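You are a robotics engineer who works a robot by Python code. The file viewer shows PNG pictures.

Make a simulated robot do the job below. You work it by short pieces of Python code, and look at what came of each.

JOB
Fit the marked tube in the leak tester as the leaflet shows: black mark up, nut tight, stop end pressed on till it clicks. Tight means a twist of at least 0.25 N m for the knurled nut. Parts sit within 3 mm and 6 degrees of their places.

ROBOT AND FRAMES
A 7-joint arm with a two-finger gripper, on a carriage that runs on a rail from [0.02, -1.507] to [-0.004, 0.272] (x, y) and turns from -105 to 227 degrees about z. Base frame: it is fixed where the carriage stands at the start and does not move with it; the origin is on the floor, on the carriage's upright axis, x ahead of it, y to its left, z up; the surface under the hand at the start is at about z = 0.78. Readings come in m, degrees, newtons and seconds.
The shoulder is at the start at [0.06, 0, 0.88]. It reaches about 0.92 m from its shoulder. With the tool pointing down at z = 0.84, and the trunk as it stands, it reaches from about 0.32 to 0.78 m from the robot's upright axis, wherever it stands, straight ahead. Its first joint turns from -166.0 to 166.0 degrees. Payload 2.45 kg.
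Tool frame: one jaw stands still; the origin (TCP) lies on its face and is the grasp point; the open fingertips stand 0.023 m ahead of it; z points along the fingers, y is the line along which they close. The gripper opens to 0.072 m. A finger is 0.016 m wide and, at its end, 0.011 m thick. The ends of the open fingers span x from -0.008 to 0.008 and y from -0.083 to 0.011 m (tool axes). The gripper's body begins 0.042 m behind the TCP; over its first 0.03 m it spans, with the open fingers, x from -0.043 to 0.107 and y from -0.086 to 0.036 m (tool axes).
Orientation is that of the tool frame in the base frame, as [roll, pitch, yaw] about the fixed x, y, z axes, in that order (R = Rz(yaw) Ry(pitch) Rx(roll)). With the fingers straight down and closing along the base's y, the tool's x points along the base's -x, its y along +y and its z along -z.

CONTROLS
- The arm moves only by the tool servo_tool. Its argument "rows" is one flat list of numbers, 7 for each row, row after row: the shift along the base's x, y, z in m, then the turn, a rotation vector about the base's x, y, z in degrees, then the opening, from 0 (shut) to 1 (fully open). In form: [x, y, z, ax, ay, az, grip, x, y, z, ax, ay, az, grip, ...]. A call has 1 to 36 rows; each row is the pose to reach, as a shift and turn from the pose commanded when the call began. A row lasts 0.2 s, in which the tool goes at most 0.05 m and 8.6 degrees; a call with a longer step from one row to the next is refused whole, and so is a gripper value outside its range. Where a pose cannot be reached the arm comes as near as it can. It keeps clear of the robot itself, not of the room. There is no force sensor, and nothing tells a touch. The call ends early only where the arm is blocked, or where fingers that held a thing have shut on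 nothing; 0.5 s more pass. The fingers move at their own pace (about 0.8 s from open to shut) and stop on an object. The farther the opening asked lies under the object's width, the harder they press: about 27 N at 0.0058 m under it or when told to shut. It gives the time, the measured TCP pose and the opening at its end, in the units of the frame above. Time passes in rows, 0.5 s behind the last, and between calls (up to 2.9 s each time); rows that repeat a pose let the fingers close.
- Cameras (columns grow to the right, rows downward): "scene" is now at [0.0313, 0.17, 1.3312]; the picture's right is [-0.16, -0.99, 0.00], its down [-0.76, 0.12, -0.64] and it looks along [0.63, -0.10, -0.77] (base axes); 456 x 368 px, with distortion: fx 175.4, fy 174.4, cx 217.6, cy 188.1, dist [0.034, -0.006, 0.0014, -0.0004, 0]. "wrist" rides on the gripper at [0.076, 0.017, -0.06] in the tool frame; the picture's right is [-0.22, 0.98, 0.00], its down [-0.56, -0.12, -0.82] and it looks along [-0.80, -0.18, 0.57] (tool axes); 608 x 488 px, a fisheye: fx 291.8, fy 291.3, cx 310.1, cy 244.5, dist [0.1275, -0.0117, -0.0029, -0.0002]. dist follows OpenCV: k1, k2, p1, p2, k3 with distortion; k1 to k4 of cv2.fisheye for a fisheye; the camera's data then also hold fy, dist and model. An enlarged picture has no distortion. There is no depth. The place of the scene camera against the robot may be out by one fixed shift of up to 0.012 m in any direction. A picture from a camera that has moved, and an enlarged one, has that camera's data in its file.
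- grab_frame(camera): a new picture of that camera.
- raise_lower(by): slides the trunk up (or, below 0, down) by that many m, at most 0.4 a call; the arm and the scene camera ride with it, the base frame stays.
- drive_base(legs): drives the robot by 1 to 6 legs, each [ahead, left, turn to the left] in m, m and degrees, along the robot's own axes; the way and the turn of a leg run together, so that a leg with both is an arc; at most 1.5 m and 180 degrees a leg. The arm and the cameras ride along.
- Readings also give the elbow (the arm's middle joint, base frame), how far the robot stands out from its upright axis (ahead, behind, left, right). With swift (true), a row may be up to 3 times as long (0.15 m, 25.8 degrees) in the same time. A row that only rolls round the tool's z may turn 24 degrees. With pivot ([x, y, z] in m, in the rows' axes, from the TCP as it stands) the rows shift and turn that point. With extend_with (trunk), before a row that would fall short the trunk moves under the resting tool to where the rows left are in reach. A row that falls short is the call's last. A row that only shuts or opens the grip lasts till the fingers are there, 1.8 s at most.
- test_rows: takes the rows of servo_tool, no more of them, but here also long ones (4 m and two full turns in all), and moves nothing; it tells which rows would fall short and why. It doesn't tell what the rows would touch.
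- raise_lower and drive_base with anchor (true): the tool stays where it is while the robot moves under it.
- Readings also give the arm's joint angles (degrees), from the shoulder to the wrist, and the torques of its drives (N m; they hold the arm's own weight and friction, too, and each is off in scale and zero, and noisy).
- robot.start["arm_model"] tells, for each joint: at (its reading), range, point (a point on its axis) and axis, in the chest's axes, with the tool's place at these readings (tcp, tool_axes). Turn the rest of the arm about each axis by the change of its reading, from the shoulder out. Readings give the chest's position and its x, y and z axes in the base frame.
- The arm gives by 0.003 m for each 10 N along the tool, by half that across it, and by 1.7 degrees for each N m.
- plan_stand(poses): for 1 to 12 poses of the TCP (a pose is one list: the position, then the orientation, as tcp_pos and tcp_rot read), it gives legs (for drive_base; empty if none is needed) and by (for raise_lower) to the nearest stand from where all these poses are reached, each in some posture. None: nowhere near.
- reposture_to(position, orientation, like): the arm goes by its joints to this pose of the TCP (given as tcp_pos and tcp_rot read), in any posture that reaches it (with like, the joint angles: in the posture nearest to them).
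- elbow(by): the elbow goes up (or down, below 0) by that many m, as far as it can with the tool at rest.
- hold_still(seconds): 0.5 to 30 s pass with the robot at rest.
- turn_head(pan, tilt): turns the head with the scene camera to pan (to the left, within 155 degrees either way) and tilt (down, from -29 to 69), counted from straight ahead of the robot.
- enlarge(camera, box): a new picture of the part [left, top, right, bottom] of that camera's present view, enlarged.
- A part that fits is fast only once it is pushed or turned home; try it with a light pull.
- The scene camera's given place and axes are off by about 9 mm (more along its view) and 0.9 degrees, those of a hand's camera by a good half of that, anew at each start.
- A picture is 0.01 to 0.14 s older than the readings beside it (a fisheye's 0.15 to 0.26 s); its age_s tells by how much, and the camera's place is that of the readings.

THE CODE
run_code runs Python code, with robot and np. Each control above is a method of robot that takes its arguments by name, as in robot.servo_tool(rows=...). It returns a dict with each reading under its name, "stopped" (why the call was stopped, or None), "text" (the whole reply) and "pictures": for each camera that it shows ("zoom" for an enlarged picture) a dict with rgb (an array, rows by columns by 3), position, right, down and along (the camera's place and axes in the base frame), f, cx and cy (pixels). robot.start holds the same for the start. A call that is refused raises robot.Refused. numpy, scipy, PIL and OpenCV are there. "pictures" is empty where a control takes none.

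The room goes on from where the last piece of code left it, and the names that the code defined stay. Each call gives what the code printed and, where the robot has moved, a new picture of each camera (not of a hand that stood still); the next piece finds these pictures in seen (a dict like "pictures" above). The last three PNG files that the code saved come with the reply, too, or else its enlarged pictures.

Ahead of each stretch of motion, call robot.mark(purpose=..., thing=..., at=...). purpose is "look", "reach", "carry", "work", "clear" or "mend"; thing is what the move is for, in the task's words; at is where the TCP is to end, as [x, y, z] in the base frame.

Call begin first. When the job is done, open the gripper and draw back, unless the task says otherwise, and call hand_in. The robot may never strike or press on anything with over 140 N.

Request:
begin()

```text
The code runs in /workdir/runs/start0.
time: 0.0
tcp_pos: [0.4017, 0.003, 1.0728]
tcp_rot: [180.0, 0.0, -179.9]
grip_width: 0.072
joint angles: [1.4, -3.2, 1.8, 105.5, -27.7, 92.9, -27.4]
joint torques: [-0.34, -8.68, 0.09, -9.06, -0.14, -0.02, 0.07]
elbow: [0.0727, -0.0007, 1.2881]
trunk travel left (down, up): [-0.363, 0.227]
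robot x, y, heading: [0.0013, 0.0012, -0.0]
stands out: [0.46, 0.228, 0.484, 1.719]
chest position: [0.0006, -0.0005, 0.8793]
chest axes: [[1.0, 0.0, 0.0], [0.0, 1.0, 0.0], [0.0, 0.0, 1.0]]
head pan, tilt: [-9.1, 50.4]
at 0 s; pictures: scene, wrist
```

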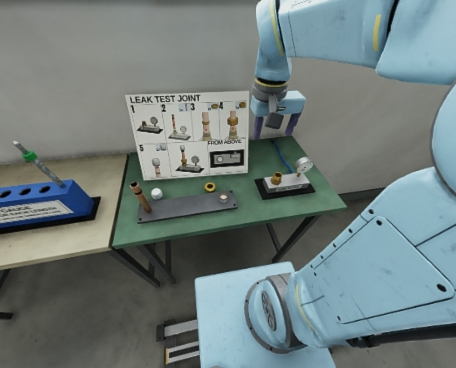

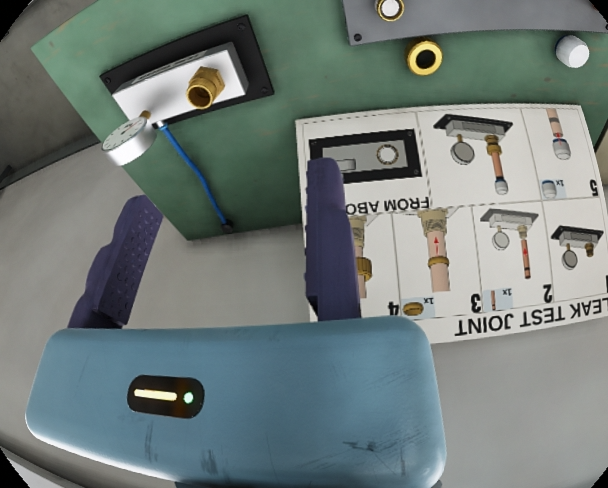

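```python
from PIL import Image
import cv2
print({k:v for k,v in robot.start.items() if k not in('pictures','text')})
for k,p in robot.start['pictures'].items():
    print(k,{a:b for a,b in p.items() if a!='rgb'})
def zoom(cam,box,name):
    r=robot.enlarge(camera=cam,box=box)
    p=r['pictures']['zoom']
    Image.fromarray(p['rgb']).save(name)
    return p
z1=zoom('scene',[120,85,255,185],'z1.png')
print({a:b for a,b in z1.items() if a!='rgb'},z1['rgb'].shape)
z2=zoom('scene',[120,160,250,235],'z2.png')
z3=zoom('wrist',[290,90,608,350],'z3.png')
```

```text
{'stopped': None, 'time': 0.0, 'tcp_pos': [0.4017, 0.003, 1.0728], 'tcp_rot': [180.0, 0.0, -179.9], 'grip_width': 0.072, 'joint angles': [1.4, -3.2, 1.8, 105.5, -27.7, 92.9, -27.4], 'joint torques': [-0.34, -8.68, 0.09, -9.06, -0.14, -0.02, 0.07], 'elbow': [0.0727, -0.0007, 1.2881], 'trunk travel left (down, up)': [-0.363, 0.227], 'robot x, y, heading': [0.0013, 0.0012, -0.0], 'stands out': [0.46, 0.228, 0.484, 1.719], 'chest position': [0.0006, -0.0005, 0.8793], 'chest axes': [[1.0, 0.0, 0.0], [0.0, 1.0, 0.0], [0.0, 0.0, 1.0]], 'head pan, tilt': [-9.1, 50.4], 'arm_model': {'at': [1.39, -3.23, 1.79, 105.48, -27.66, 92.91, -27.37], 'range': [[-164.0, 164.0], [-84.0, 118.0], [-147.0, 147.0], [2.0, 147.0], [-164.0, 164.0], [-164.0, 164.0], [-172.0, 172.0]], 'point': [[0.06, 0.0, -0.1684], [0.06, 0.0, 0.0], [0.0531, 0.0002, 0.1216], [0.0753, 0.0008, 0.4074], [0.1848, 0.0016, 0.4228], [0.4002, 0.003, 0.3761], [0.4002, 0.003, 0.3061]], 'axis': [[0.0, 0.0, -1.0], [0.0243, 0.9997, 0.0], [-0.0564, 0.0014, 0.9984], [-0.0068, 1.0, -0.0018], [0.9772, 0.0063, -0.2121], [0.3983, 0.7688, -0.5003], [0.0, -0.0001, -1.0]], 'slides': [False, False, False, False, False, False, False], 'tcp': [0.4002, 0.003, 0.1945], 'tool_axes': [[-1.0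, 0.0002, 0.0], [0.0002, 1.0, -0.0001], [0.0, -0.0001, -1.0]]}}
scene {'position': array([0.0313, 0.17  , 1.3312]), 'right': array([-0.1586, -0.9873,  0.    ]), 'down': array([-0.7604,  0.1221, -0.6379]), 'along': array([ 0.6298, -0.1011, -0.7701]), 'f': 175.4, 'cx': 217.6, 'cy': 188.1, 'fy': 174.4, 'dist': array([ 0.034 , -0.006 ,  0.0014, -0.0004,  0.    ]), 'model': 'radial', 'age_s': 0.02}
wrist {'position': array([0.3239, 0.0198, 1.1329]), 'right': array([ 0.2179,  0.976 , -0.001 ]), 'down': array([ 0.5611, -0.1244,  0.8184]), 'along': array([ 0.7986, -0.1789, -0.5747]), 'f': 291.8, 'cx': 310.1, 'cy': 244.5, 'fy': 291.3, 'dist': array([ 0.1275, -0.0117, -0.0029, -0.0002]), 'model': 'fisheye', 'age_s': 0.193}
{'position': array([0.0313, 0.17  , 1.3312]), 'right': array([-0.1586, -0.9873,  0.    ]), 'down': array([-0.7604,  0.1221, -0.6379]), 'along': array([ 0.6298, -0.1011, -0.7701]), 'f': 597.1, 'cx': 328.7, 'cy': 366.2, 'age_s': 0.02} (373, 456, 3)
at 0 s; pictures: z1.png, z2.png, z3.png
```

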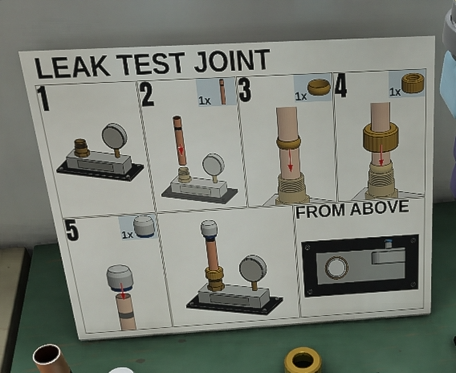

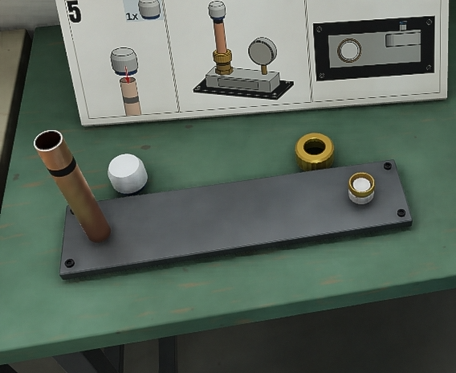

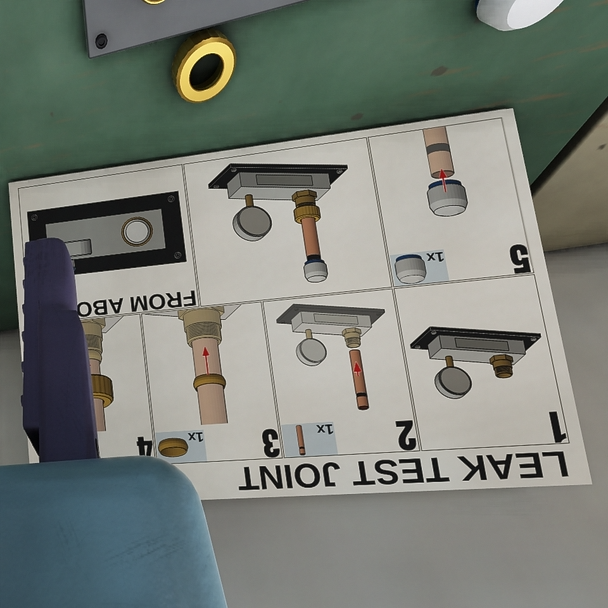

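```python
def zoomS(cam,box,name,s=2):
    r=robot.enlarge(camera=cam,box=box)
    p=r['pictures']['zoom']
    im=Image.fromarray(p['rgb']); im=im.resize((im.width*s,im.height*s),Image.LANCZOS); im.save(name)
    return p
a=zoomS('scene',[125,95,195,150],'z1.png')
b=zoomS('scene',[185,95,255,150],'z2.png')
c=zoomS('scene',[135,132,215,187],'z3.png')
```

```text
at 0 s; pictures: z1.png, z2.png, z3.png
```

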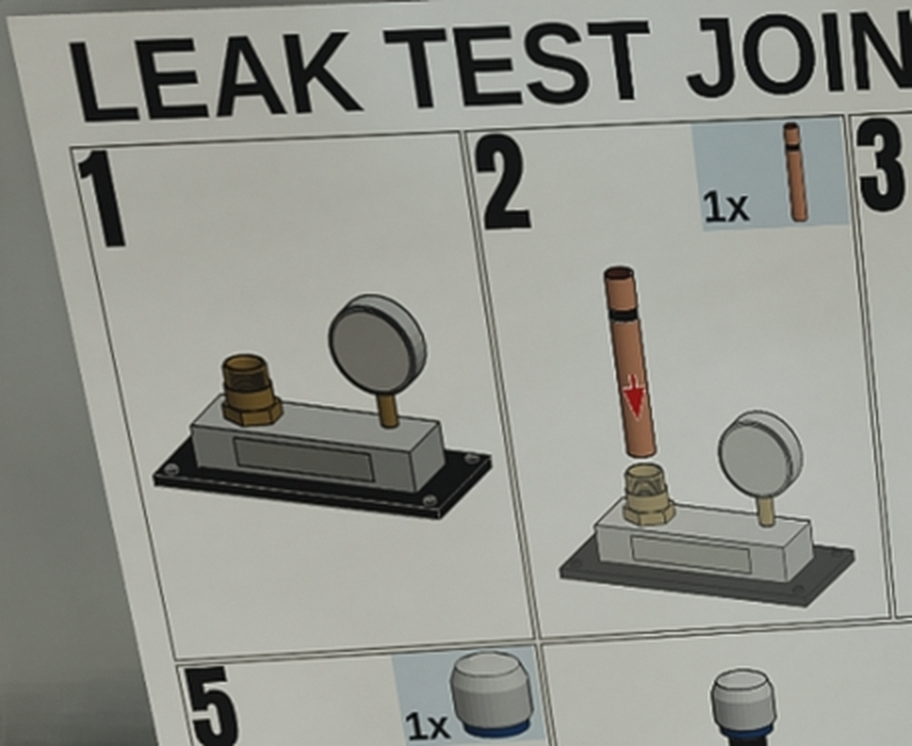

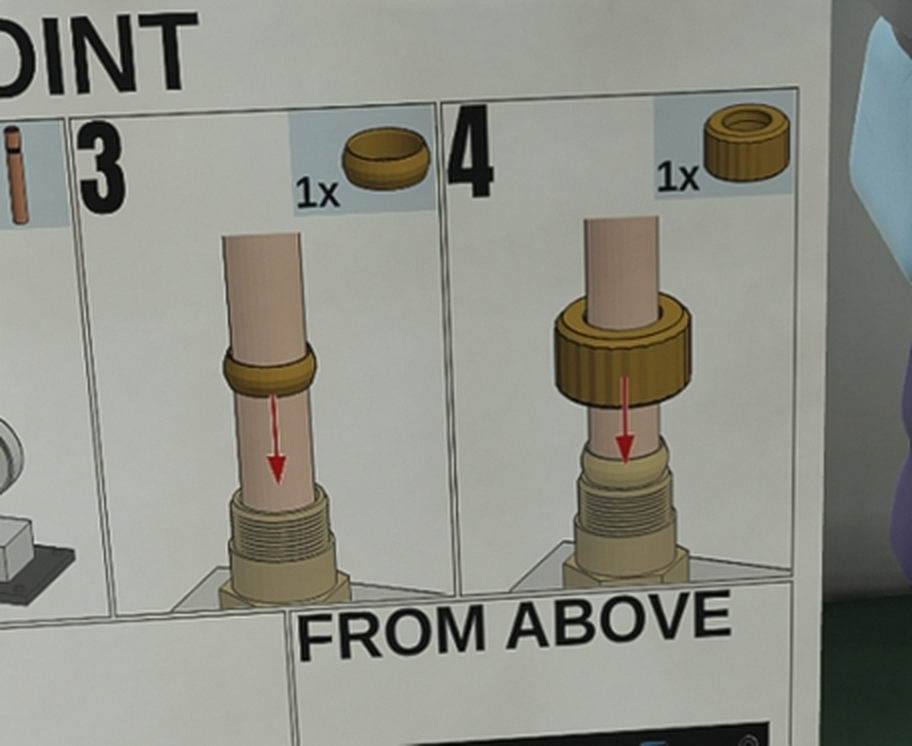

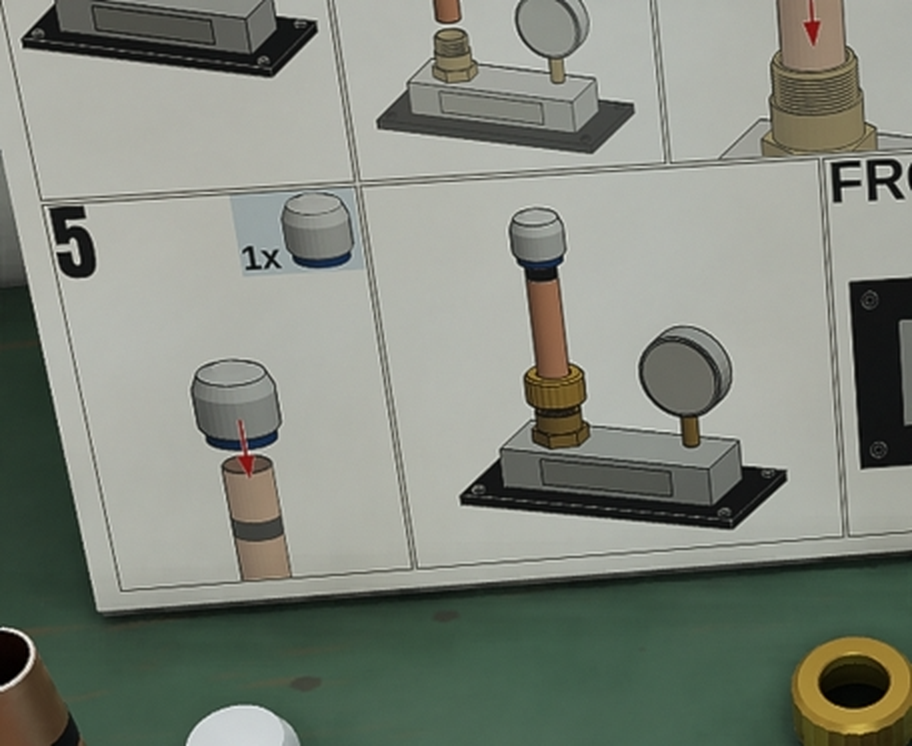

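```python
sA=zoomS('scene',[120,170,180,220],'z1.png')
sB=zoomS('scene',[190,170,245,215],'z2.png')
sC=zoomS('scene',[250,148,322,206],'z3.png')
```

```text
at 0 s; pictures: z1.png, z2.png, z3.png
```

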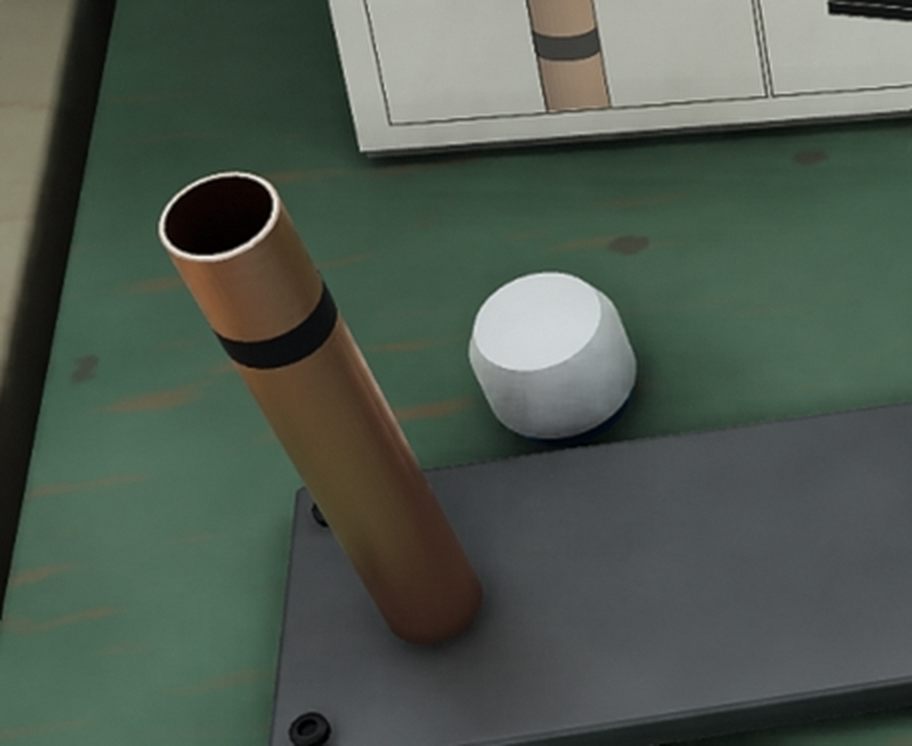

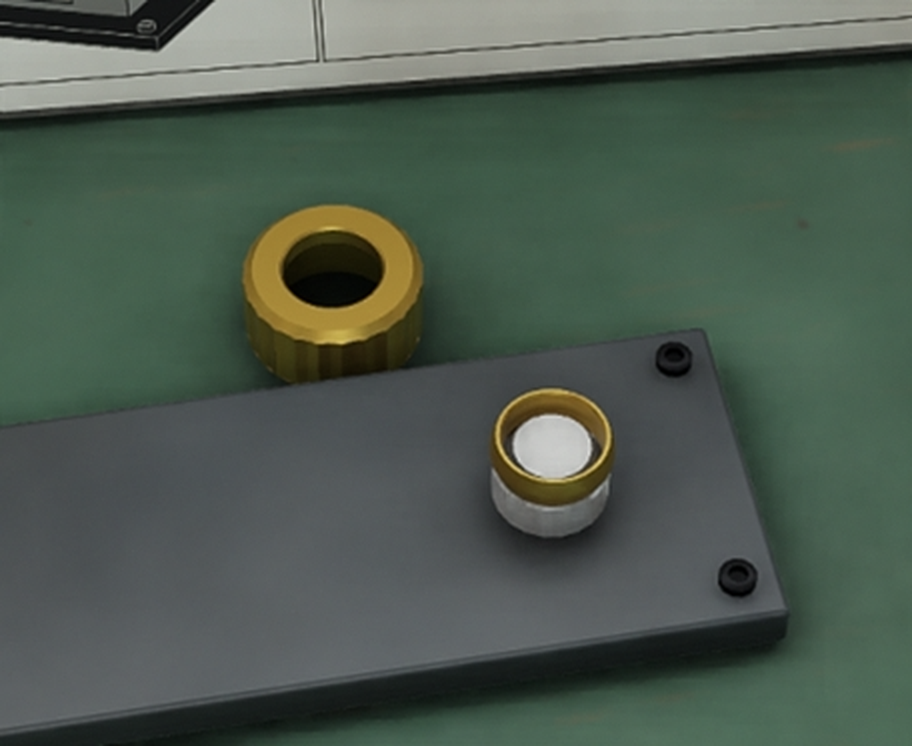

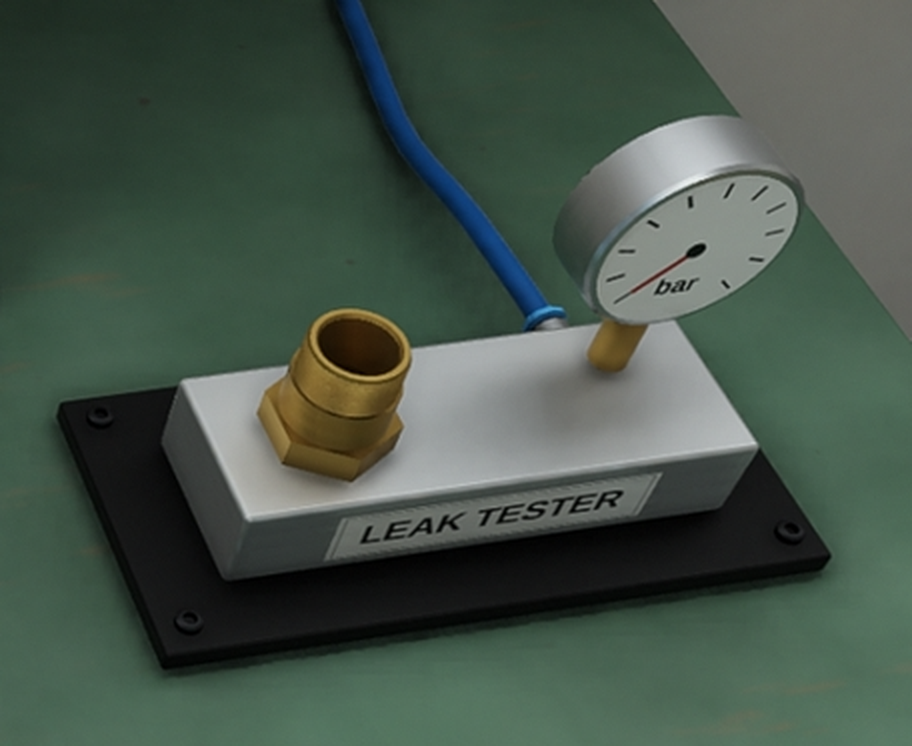

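```python
wA=zoomS('wrist',[355,0,465,90],'z1.png',1)
wB=zoomS('wrist',[520,0,608,90],'z2.png',1)
wC=zoomS('wrist',[150,35,260,135],'z3.png',1)
for p in (wA,wB,wC): print({a:b for a,b in p.items() if a!='rgb'},p['rgb'].shape)
```

```text
{'position': array([0.3239, 0.0198, 1.1329]), 'right': array([ 0.2179,  0.976 , -0.001 ]), 'down': array([ 0.5611, -0.1244,  0.8184]), 'along': array([ 0.7986, -0.1789, -0.5747]), 'f': 1172.2, 'cx': -192.9, 'cy': 1269.0, 'age_s': 0.193} (608, 608, 3)
{'position': array([0.3239, 0.0198, 1.1329]), 'right': array([ 0.2179,  0.976 , -0.001 ]), 'down': array([ 0.5611, -0.1244,  0.8184]), 'along': array([ 0.7986, -0.1789, -0.5747]), 'f': 405.4, 'cx': -261.6, 'cy': 869.2, 'age_s': 0.193} (608, 608, 3)
{'position': array([0.3239, 0.0198, 1.1329]), 'right': array([ 0.2179,  0.976 , -0.001 ]), 'down': array([ 0.5611, -0.1244,  0.8184]), 'along': array([ 0.7986, -0.1789, -0.5747]), 'f': 1233.8, 'cx': 827.8, 'cy': 1086.8, 'age_s': 0.193} (608, 608, 3)
at 0 s; pictures: z1.png, z2.png, z3.png
```

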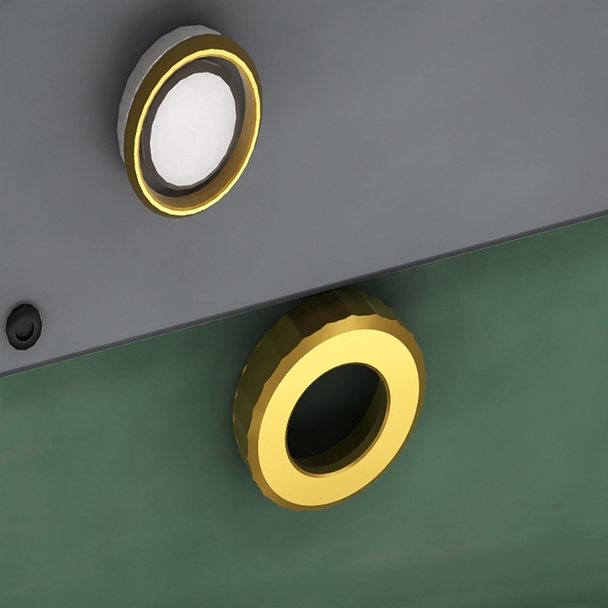

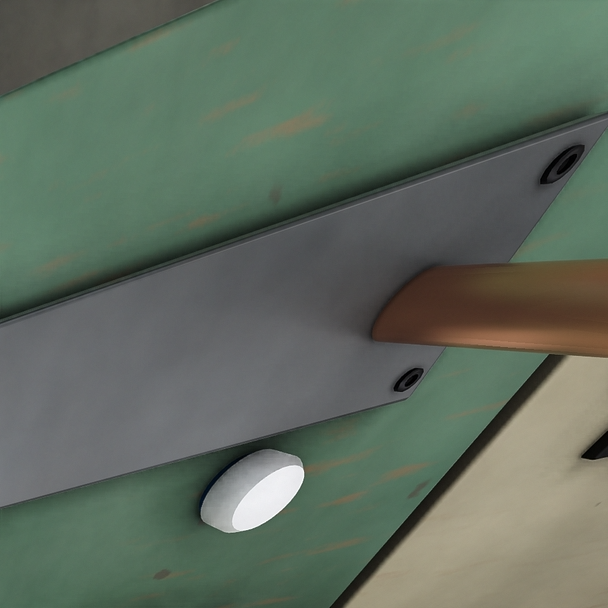

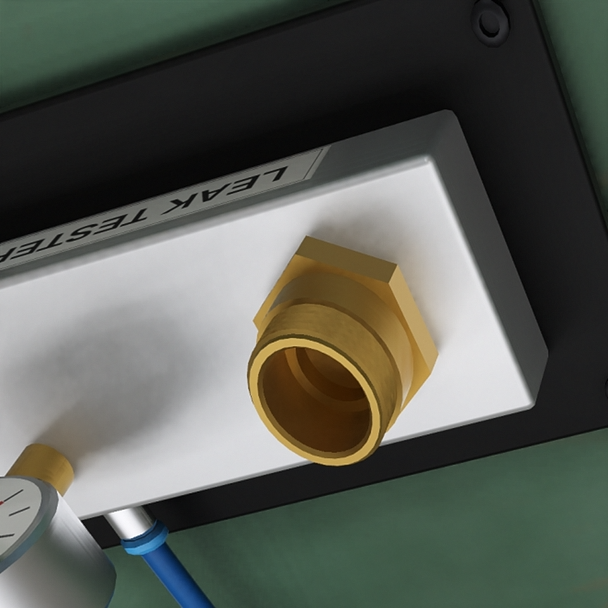

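```python
from scipy.spatial.transform import Rotation as Rot
np.set_printoptions(precision=4,suppress=True,linewidth=150)
def ray(p,u,v):
    if p.get('model')=='fisheye':
        K=np.array([[p['f'],0,p['cx']],[0,p['fy'],p['cy']],[0,0,1]])
        x,y=cv2.fisheye.undistortPoints(np.array([[[u,v]]],float),K,np.array(p['dist'],float))[0,0]
    elif p.get('model')=='radial':
        K=np.array([[p['f'],0,p['cx']],[0,p['fy'],p['cy']],[0,0,1]])
        x,y=cv2.undistortPoints(np.array([[[u,v]]],float),K,np.array(p['dist'],float))[0,0]
    else:
        x=(u-p['cx'])/p['f']; y=(v-p['cy'])/p['f']
    d=x*p['right']+y*p['down']+p['along']
    return np.array(p['position'],float),d/np.linalg.norm(d)
def tri(*rs):
    A=np.zeros((3,3));b=np.zeros(3)
    for o,d in rs:
        M=np.eye(3)-np.outer(d,d);A+=M;b+=M@o
    X=np.linalg.solve(A,b)
    return X,[round(float(np.linalg.norm(np.cross(X-o,d))),4) for o,d in rs]
def onz(r,z):
    o,d=r; return o+d*(z-o[2])/d[2]
pairs={'nut':((sB,332,268),(wA,338,419)),'olive':((sB,553,435),(wA,196,132)),'scrFR':((sB,673,355),(wA,24,328)),
'sock':((sC,358,345),(wC,314,400)),'cap':((sA,536,321),(wB,267,498)),'scrNL':((sA,309,728),(wB,567,164)),'tscrNL':((sC,189,621),(wC,490,23))}
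for k,(s,w) in pairs.items():
    print(k,tri(ray(s[0],s[1]/2,s[2]/2),ray(*w)))
print('tube base',onz(ray(sA,432/2,600/2),0.79))
print('tube top', [onz(ray(sA,220/2,217/2),z) for z in (0.89,0.9,0.91,0.92)])
for p in (sA,sB,sC): print(p['f'],p['cx'],p['cy'])
```

```text
nut (array([0.4665, 0.1244, 0.8074]), [0.0077, 0.0077])
olive (array([0.4014, 0.0846, 0.8227]), [0.0055, 0.0055])
scrFR (array([0.4291, 0.051 , 0.8102]), [0.0056, 0.0056])
sock (array([ 0.4163, -0.102 ,  0.8922]), [0.0011, 0.0011])
cap (array([0.4747, 0.332 , 0.8009]), [0.0093, 0.0093])
scrNL (array([0.3759, 0.3843, 0.7821]), [0.0073, 0.0073])
tscrNL (array([ 0.3879, -0.0638,  0.8135]), [0.001, 0.001])
tube base [0.41   0.3611 0.79  ]
tube top [array([0.4509, 0.3814, 0.89  ]), array([0.4414, 0.3766, 0.9   ]), array([0.4319, 0.3719, 0.91  ]), array([0.4224, 0.3671, 0.92  ])]
1302.2 725.2 134.9
1444.7 228.9 149.7
1122.3 -206.2 257.6
at 0 s; pictures: none, as the robot has not moved
```

```python
sG=zoomS('scene',[240,75,316,143],'z1.png')
wG=zoomS('wrist',[270,140,400,340],'z2.png',1)
wH=zoomS('wrist',[50,180,200,340],'z3.png',1)
print(sG['f'],sG['cx'],sG['cy'])
```

```text
967.2 -101.7 620.5
at 0 s; pictures: z1.png, z2.png, z3.png
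```

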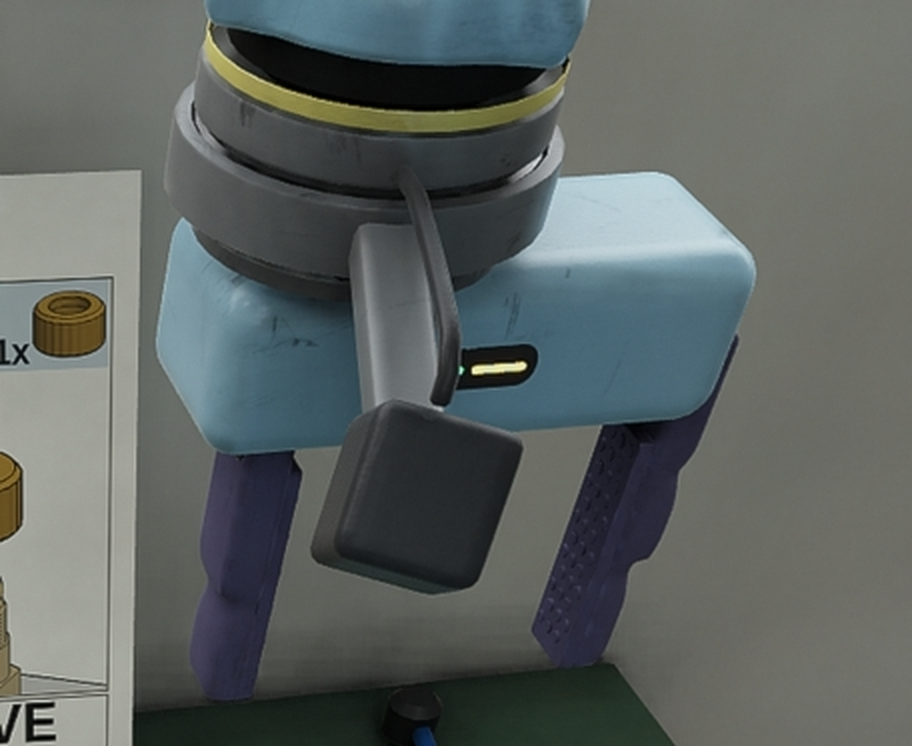

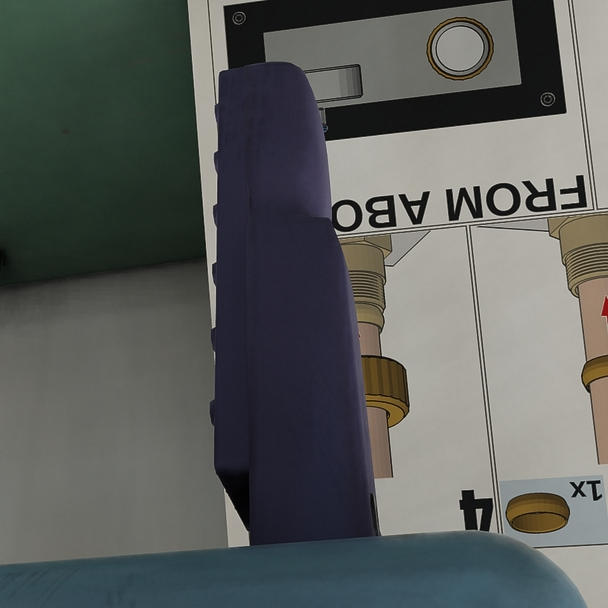

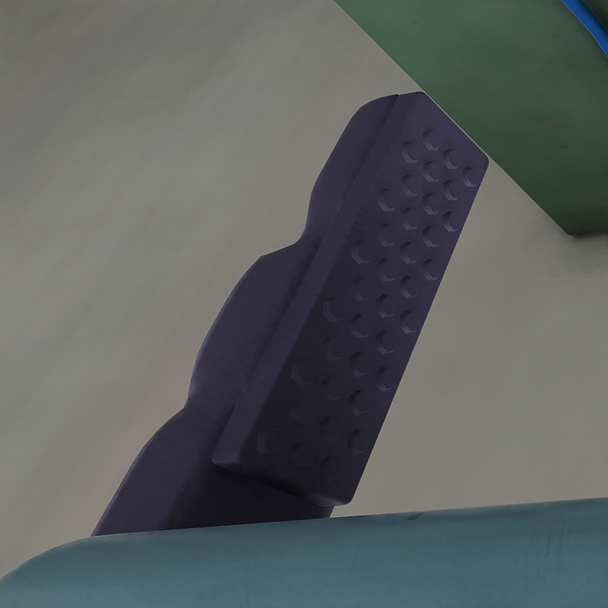

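```python
from scipy.optimize import least_squares
AM=robot.start['arm_model']
q0=np.array(AM['at']);PT=np.array(AM['point']);AX=np.array(AM['axis']);AX/=np.linalg.norm(AX,axis=1)[:,None]
RNG=np.array(AM['range'])
def fk(q,full=False):
    R=np.eye(3);t=np.zeros(3);pts=[]
    for i in range(7):
        pts.append(R@PT[i]+t)
        Ri=Rot.from_rotvec(AX[i]*np.radians(q[i]-q0[i])).as_matrix()
        t=t+R@(PT[i]-Ri@PT[i]);R=R@Ri
    p=R@np.array(AM['tcp'])+t;Rt=R@np.array(AM['tool_axes']).T
    return (p,Rt,np.array(pts)) if full else (p,Rt)
def ori(phi,t,top=True):
    # phi: azimuth from part to gripper body; t: tilt from vertical
    ph,tt=np.radians(phi),np.radians(t)
    h=np.array([np.cos(ph),np.sin(ph),0]);up=np.array([0,0,1.])
    z=-(h*np.sin(tt)+up*np.cos(tt)); x=(-h*np.cos(tt)+up*np.sin(tt))*(1 if top else -1)
    return np.column_stack([x,np.cross(z,x),z])
def ik(p,R,qi,chest=np.array([0,0,0.879]),w=2e-5):
    def f(q):
        a,b=fk(q); return np.r_[a+chest-p,0.2*Rot.from_matrix(b@R.T).as_rotvec(),w*(q-qi)]
    s=least_squares(f,np.clip(qi,RNG[:,0]+.1,RNG[:,1]-.1),bounds=(RNG[:,0],RNG[:,1]))
    return s.x,np.linalg.norm(s.fun[:6])
S=np.array([0.425,-0.11,0.86])
for ch in ([0,0,0.879],[0,0,1.05],[0,-0.3,1.0]):
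  ch=np.array(ch)
  for top in (True,False):
    print('chest',ch,'top',top)
    q=q0.copy()
    if top:
        for ph in (0,30,60,90): q,e=ik(S,ori(ph,0),q,ch)
    else:
        for ph in (180,150,120,90): q,e=ik(S,ori(ph,0,False),q,ch)
    for ph in (90,60,90,120,150,180,210,240):
        q,e=ik(S,ori(ph,45,top),q,ch);print(ph,q.round(0),round(e,4),(fk(q,True)[2][3]+ch).round(2))
```

```text
chest [0.    0.    0.879] top True
90 [  4.  19.   8. 131. -81.  66. -55.] 0.0 [ 0.23 -0.01  1.25]
60 [  5.  26.   6. 119. -67.  83. -55.] 0.0 [ 0.27 -0.01  1.23]
90 [  5.  19.   9. 131. -81.  66. -55.] 0.0 [ 0.23 -0.01  1.25]
120 [   8.   13.   10.  142. -104.   47.  -49.] 0.0 [ 0.19 -0.01  1.27]
150 [  18.    9.    9.  147. -144.   27.  -33.] 0.0086 [ 0.16 -0.03  1.27]
180 [  87.   24.   74.  147. -164.   20.  -51.] 0.0065 [ 0.11 -0.17  1.25]
210 [  95.   37.   78.  141. -164.   -4.  -72.] 0.0 [ 0.08 -0.25  1.2 ]
240 [  90.   43.   74.  129. -164.  -35.  -80.] 0.0 [ 0.1  -0.29  1.17]
chest [0.    0.    0.879] top False
90 [-57.  42. -74. 131. -17.  32.  81.] 0.0 [0.24 0.22 1.17]
60 [-49.  48. -72. 119. -15.  62.  83.] 0.0 [0.29 0.21 1.14]
90 [-57.  42. -74. 131. -18.  32.  82.] 0.0 [0.24 0.21 1.17]
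120 [-61.  36. -79. 142. -23.   0.  78.] 0.0 [0.21 0.2  1.2 ]
150 [-55.  27. -79. 147. -33. -25.  68.] 0.0086 [0.2  0.13 1.24]
180 [-35.  22. -71. 147. -52. -50.  61.] 0.0065 [0.21 0.06 1.25]
210 [-18.  26. -64. 141. -69. -75.  58.] 0.0 [0.25 0.03 1.24]
240 [ -9.  31. -58. 129. -81. -95.  55.] 0.0 [0.29 0.   1.22]
chest [0.   0.   1.05] top True
90 [ -2.  45.   1. 133. -99.  54. -18.] 0.0 [0.37 0.01 1.31]
60 [  6.  48.   8. 121. -73.  66. -27.] 0.0 [ 0.38 -0.03  1.3 ]
90 [   3.   45.    7.  133. -102.   58.  -18.] 0.0 [ 0.37 -0.01  1.31]
120 [   6.   44.    7.  144. -141.   63.  -11.] 0.0 [ 0.37 -0.03  1.31]
150 [  45.   54.   43.  147. -164.   81.  -55.] 0.0236 [ 0.32 -0.23  1.27]
180 [  84.   93.   78.  147. -164.   80. -130.] 0.0202 [ 0.14 -0.4   1.02]
210 [  90.   87.   74.  143. -139.   45. -153.] 0.0 [ 0.1  -0.41  1.06]
240 [  72.   57.   46.  131. -143.  -15. -130.] 0.0 [ 0.19 -0.33  1.25]
chest [0.   0.   1.05] top False
90 [-47.  66. -57. 133.  36.  11.  59.] 0.0 [0.34 0.25 1.2 ]
60 [-45.  74. -65. 121.  22.  48.  72.] 0.0 [0.36 0.26 1.15]
90 [-46.  64. -55. 133.  25.   9.  70.] 0.0 [0.34 0.25 1.21]
120 [-40.  58. -48. 144.  17. -30.  74.] 0.0 [0.35 0.21 1.24]
150 [-27.  56. -44. 147.   5. -58.  65.] 0.023 [0.38 0.14 1.26]
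180 [-11.  56. -44. 147. -15. -86.  55.] 0.0202 [0.41 0.04 1.26]
210 [  -5.   59.  -48.  143.  -33. -102.   44.] 0.0 [0.42 0.   1.24]
240 [  -5.   63.  -54.  131.  -51. -111.   38.] 0.0 [0.43 0.   1.21]
chest [ 0.  -0.3  1. ] top True
90 [-41.  44.   0. 110. -58.  76. -42.] 0.0 [ 0.29 -0.1   1.26]
60 [-35.  47.   0. 102. -44.  88. -39.] 0.0 [ 0.33 -0.11  1.25]
90 [-40.  44.   1. 110. -58.  76. -42.] 0.0 [ 0.3  -0.1   1.26]
120 [-44.  40.   1. 122. -77.  61. -38.] 0.0 [ 0.27 -0.1   1.29]
150 [ -43.   37.    2.  135. -110.   52.  -26.] 0.0 [ 0.26 -0.11  1.3 ]
180 [ -33.   35.    7.  145. -153.   55.  -19.] 0.0 [ 0.28 -0.15  1.31]
210 [  24.   59.   65.  147. -164.   71.  -82.] 0.0068 [ 0.4  -0.41  1.2 ]
240 [  35.   60.   65.  143. -164.   36.  -96.] 0.0 [ 0.37 -0.48  1.19]
chest [ 0.  -0.3  1. ] top False
90 [-77.  59. -53. 110. -10.  63.  98.] 0.0 [0.17 0.04 1.19]
60 [-68.  61. -52. 102.  -8.  88. 103.] 0.0 [0.22 0.03 1.18]
90 [-76.  58. -52. 110. -11.  63. 100.] 0.0 [0.17 0.04 1.2 ]
120 [-84.  55. -53. 122. -15.  33.  99.] 0.0 [0.13 0.04 1.21]
150 [-90.  56. -58. 135. -16.  -2.  98.] 0.0 [0.1  0.05 1.21]
180 [-87.  57. -63. 145. -11. -41.  88.] 0.0 [0.11 0.05 1.2 ]
210 [-74.  55. -61. 147. -16. -73.  74.] 0.0068 [0.19 0.02 1.22]
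240 [-61.  55. -60. 144. -29. -96.  61.] 0.0 [ 0.25 -0.01  1.22]
at 0 s; pictures: none, as the robot has not moved
```

```python
W0=robot.start['pictures']['wrist'];S0=robot.start['pictures']['scene']
def camR(p):
    M=np.column_stack([p['right'],p['down'],p['along']]);u,s,vt=np.linalg.svd(M);return u@vt
def proj(p,X):
    X=np.atleast_2d(X).astype(float);c=(X-p['position'])@camR(p)
    K=np.array([[p['f'],0,p['cx']],[0,p.get('fy',p['f']),p['cy']],[0,0,1]])
    if p.get('model')=='fisheye':
        r=np.hypot(c[:,0],c[:,1]);th=np.arctan2(r,c[:,2]);k=p['dist']
        td=th*(1+k[0]*th**2+k[1]*th**4+k[2]*th**6+k[3]*th**8)
        return np.c_[K[0,0]*td*c[:,0]/r+K[0,2],K[1,1]*td*c[:,1]/r+K[1,2]]
    if p.get('model')=='radial':
        return cv2.projectPoints(c,np.zeros(3),np.zeros(3),K,np.array(p['dist'],float))[0][:,0]
    return np.c_[K[0,0]*c[:,0]/c[:,2]+K[0,2],K[1,1]*c[:,1]/c[:,2]+K[1,2]]
R0=Rot.from_euler('xyz',[180,0,180],degrees=True).as_matrix();P0=np.array([0.4003,0.003,1.073])
def box_edges(lo,hi,n=12):
    E=[]
    for ax in range(3):
        o=[i for i in range(3) if i!=ax]
        for a in (lo,hi):
            for b in (lo,hi):
                P=np.zeros((n,3));P[:,ax]=np.linspace(lo[ax],hi[ax],n);P[:,o[0]]=a[o[0]];P[:,o[1]]=b[o[1]];E.append(P)
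    return E
def draw(p,curves,name,s=1,col=(255,0,0),gam=1.0):
    im=(255*(p['rgb']/255.)**gam).astype(np.uint8)
    im=cv2.resize(im,None,fx=s,fy=s,interpolation=cv2.INTER_CUBIC)
    for c in curves:
        uv=(proj(p,c)+.5)*s-.5
        cv2.polylines(im,[np.round(np.clip(uv,-1e4,1e4)*16).astype(np.int32)],False,col,1,cv2.LINE_AA,4)
    Image.fromarray(im).save(name)
fe=box_edges([-.008,0,-.042],[.008,.011,.023])+box_edges([-.008,-.083,-.042],[.008,-.072,.023])
cur=[e@R0.T+P0 for e in fe]
draw(sG,cur+[e@R0.T+P0 for e in box_edges([-.03,-.086,-.09],[.03,.02,-.042])],'z1.png',2);draw(W0,cur,'z2.png',2)
```

```text
at 0 s; pictures: z1.png, z2.png
```

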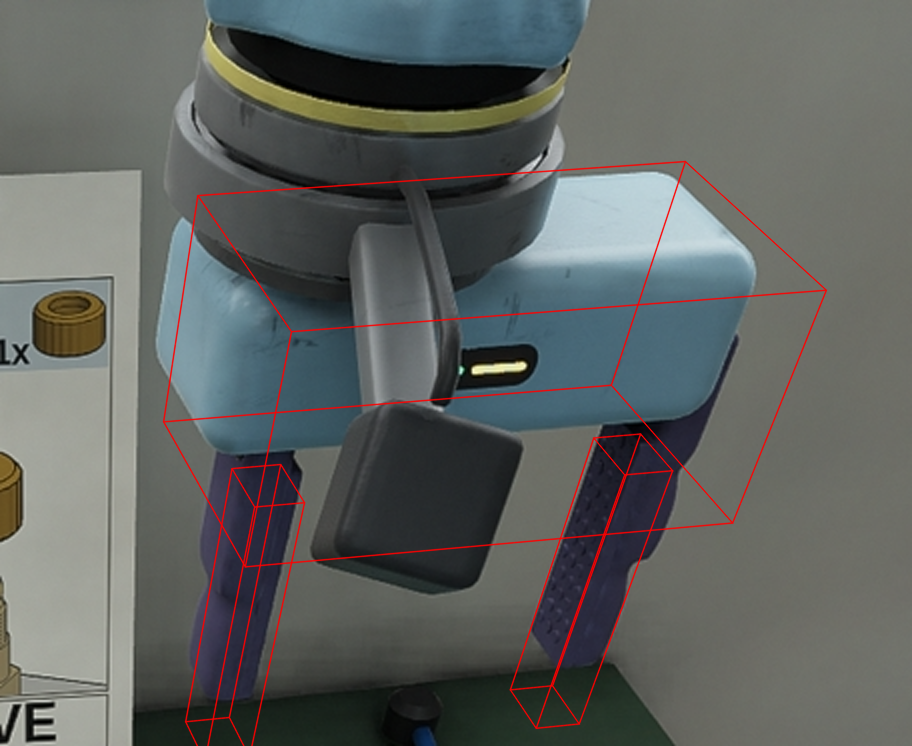

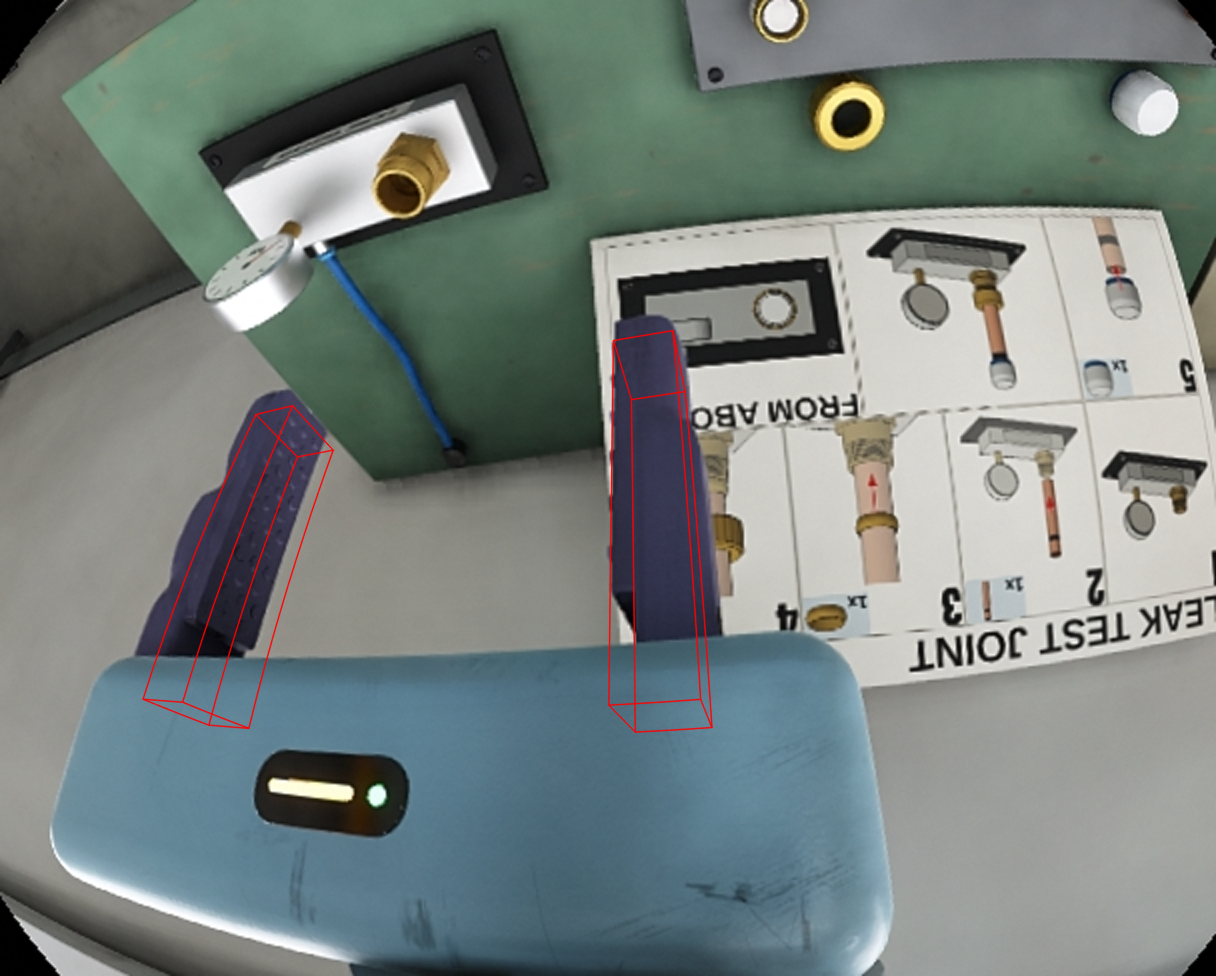

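```python
wD=zoomS('wrist',[90,5,285,175],'z1.png',2)
wE=zoomS('wrist',[290,90,608,350],'z2.png',2)
sD=zoomS('scene',[120,85,255,185],'z3.png',3)
```

```text
at 0 s; pictures: z1.png, z2.png, z3.png
```

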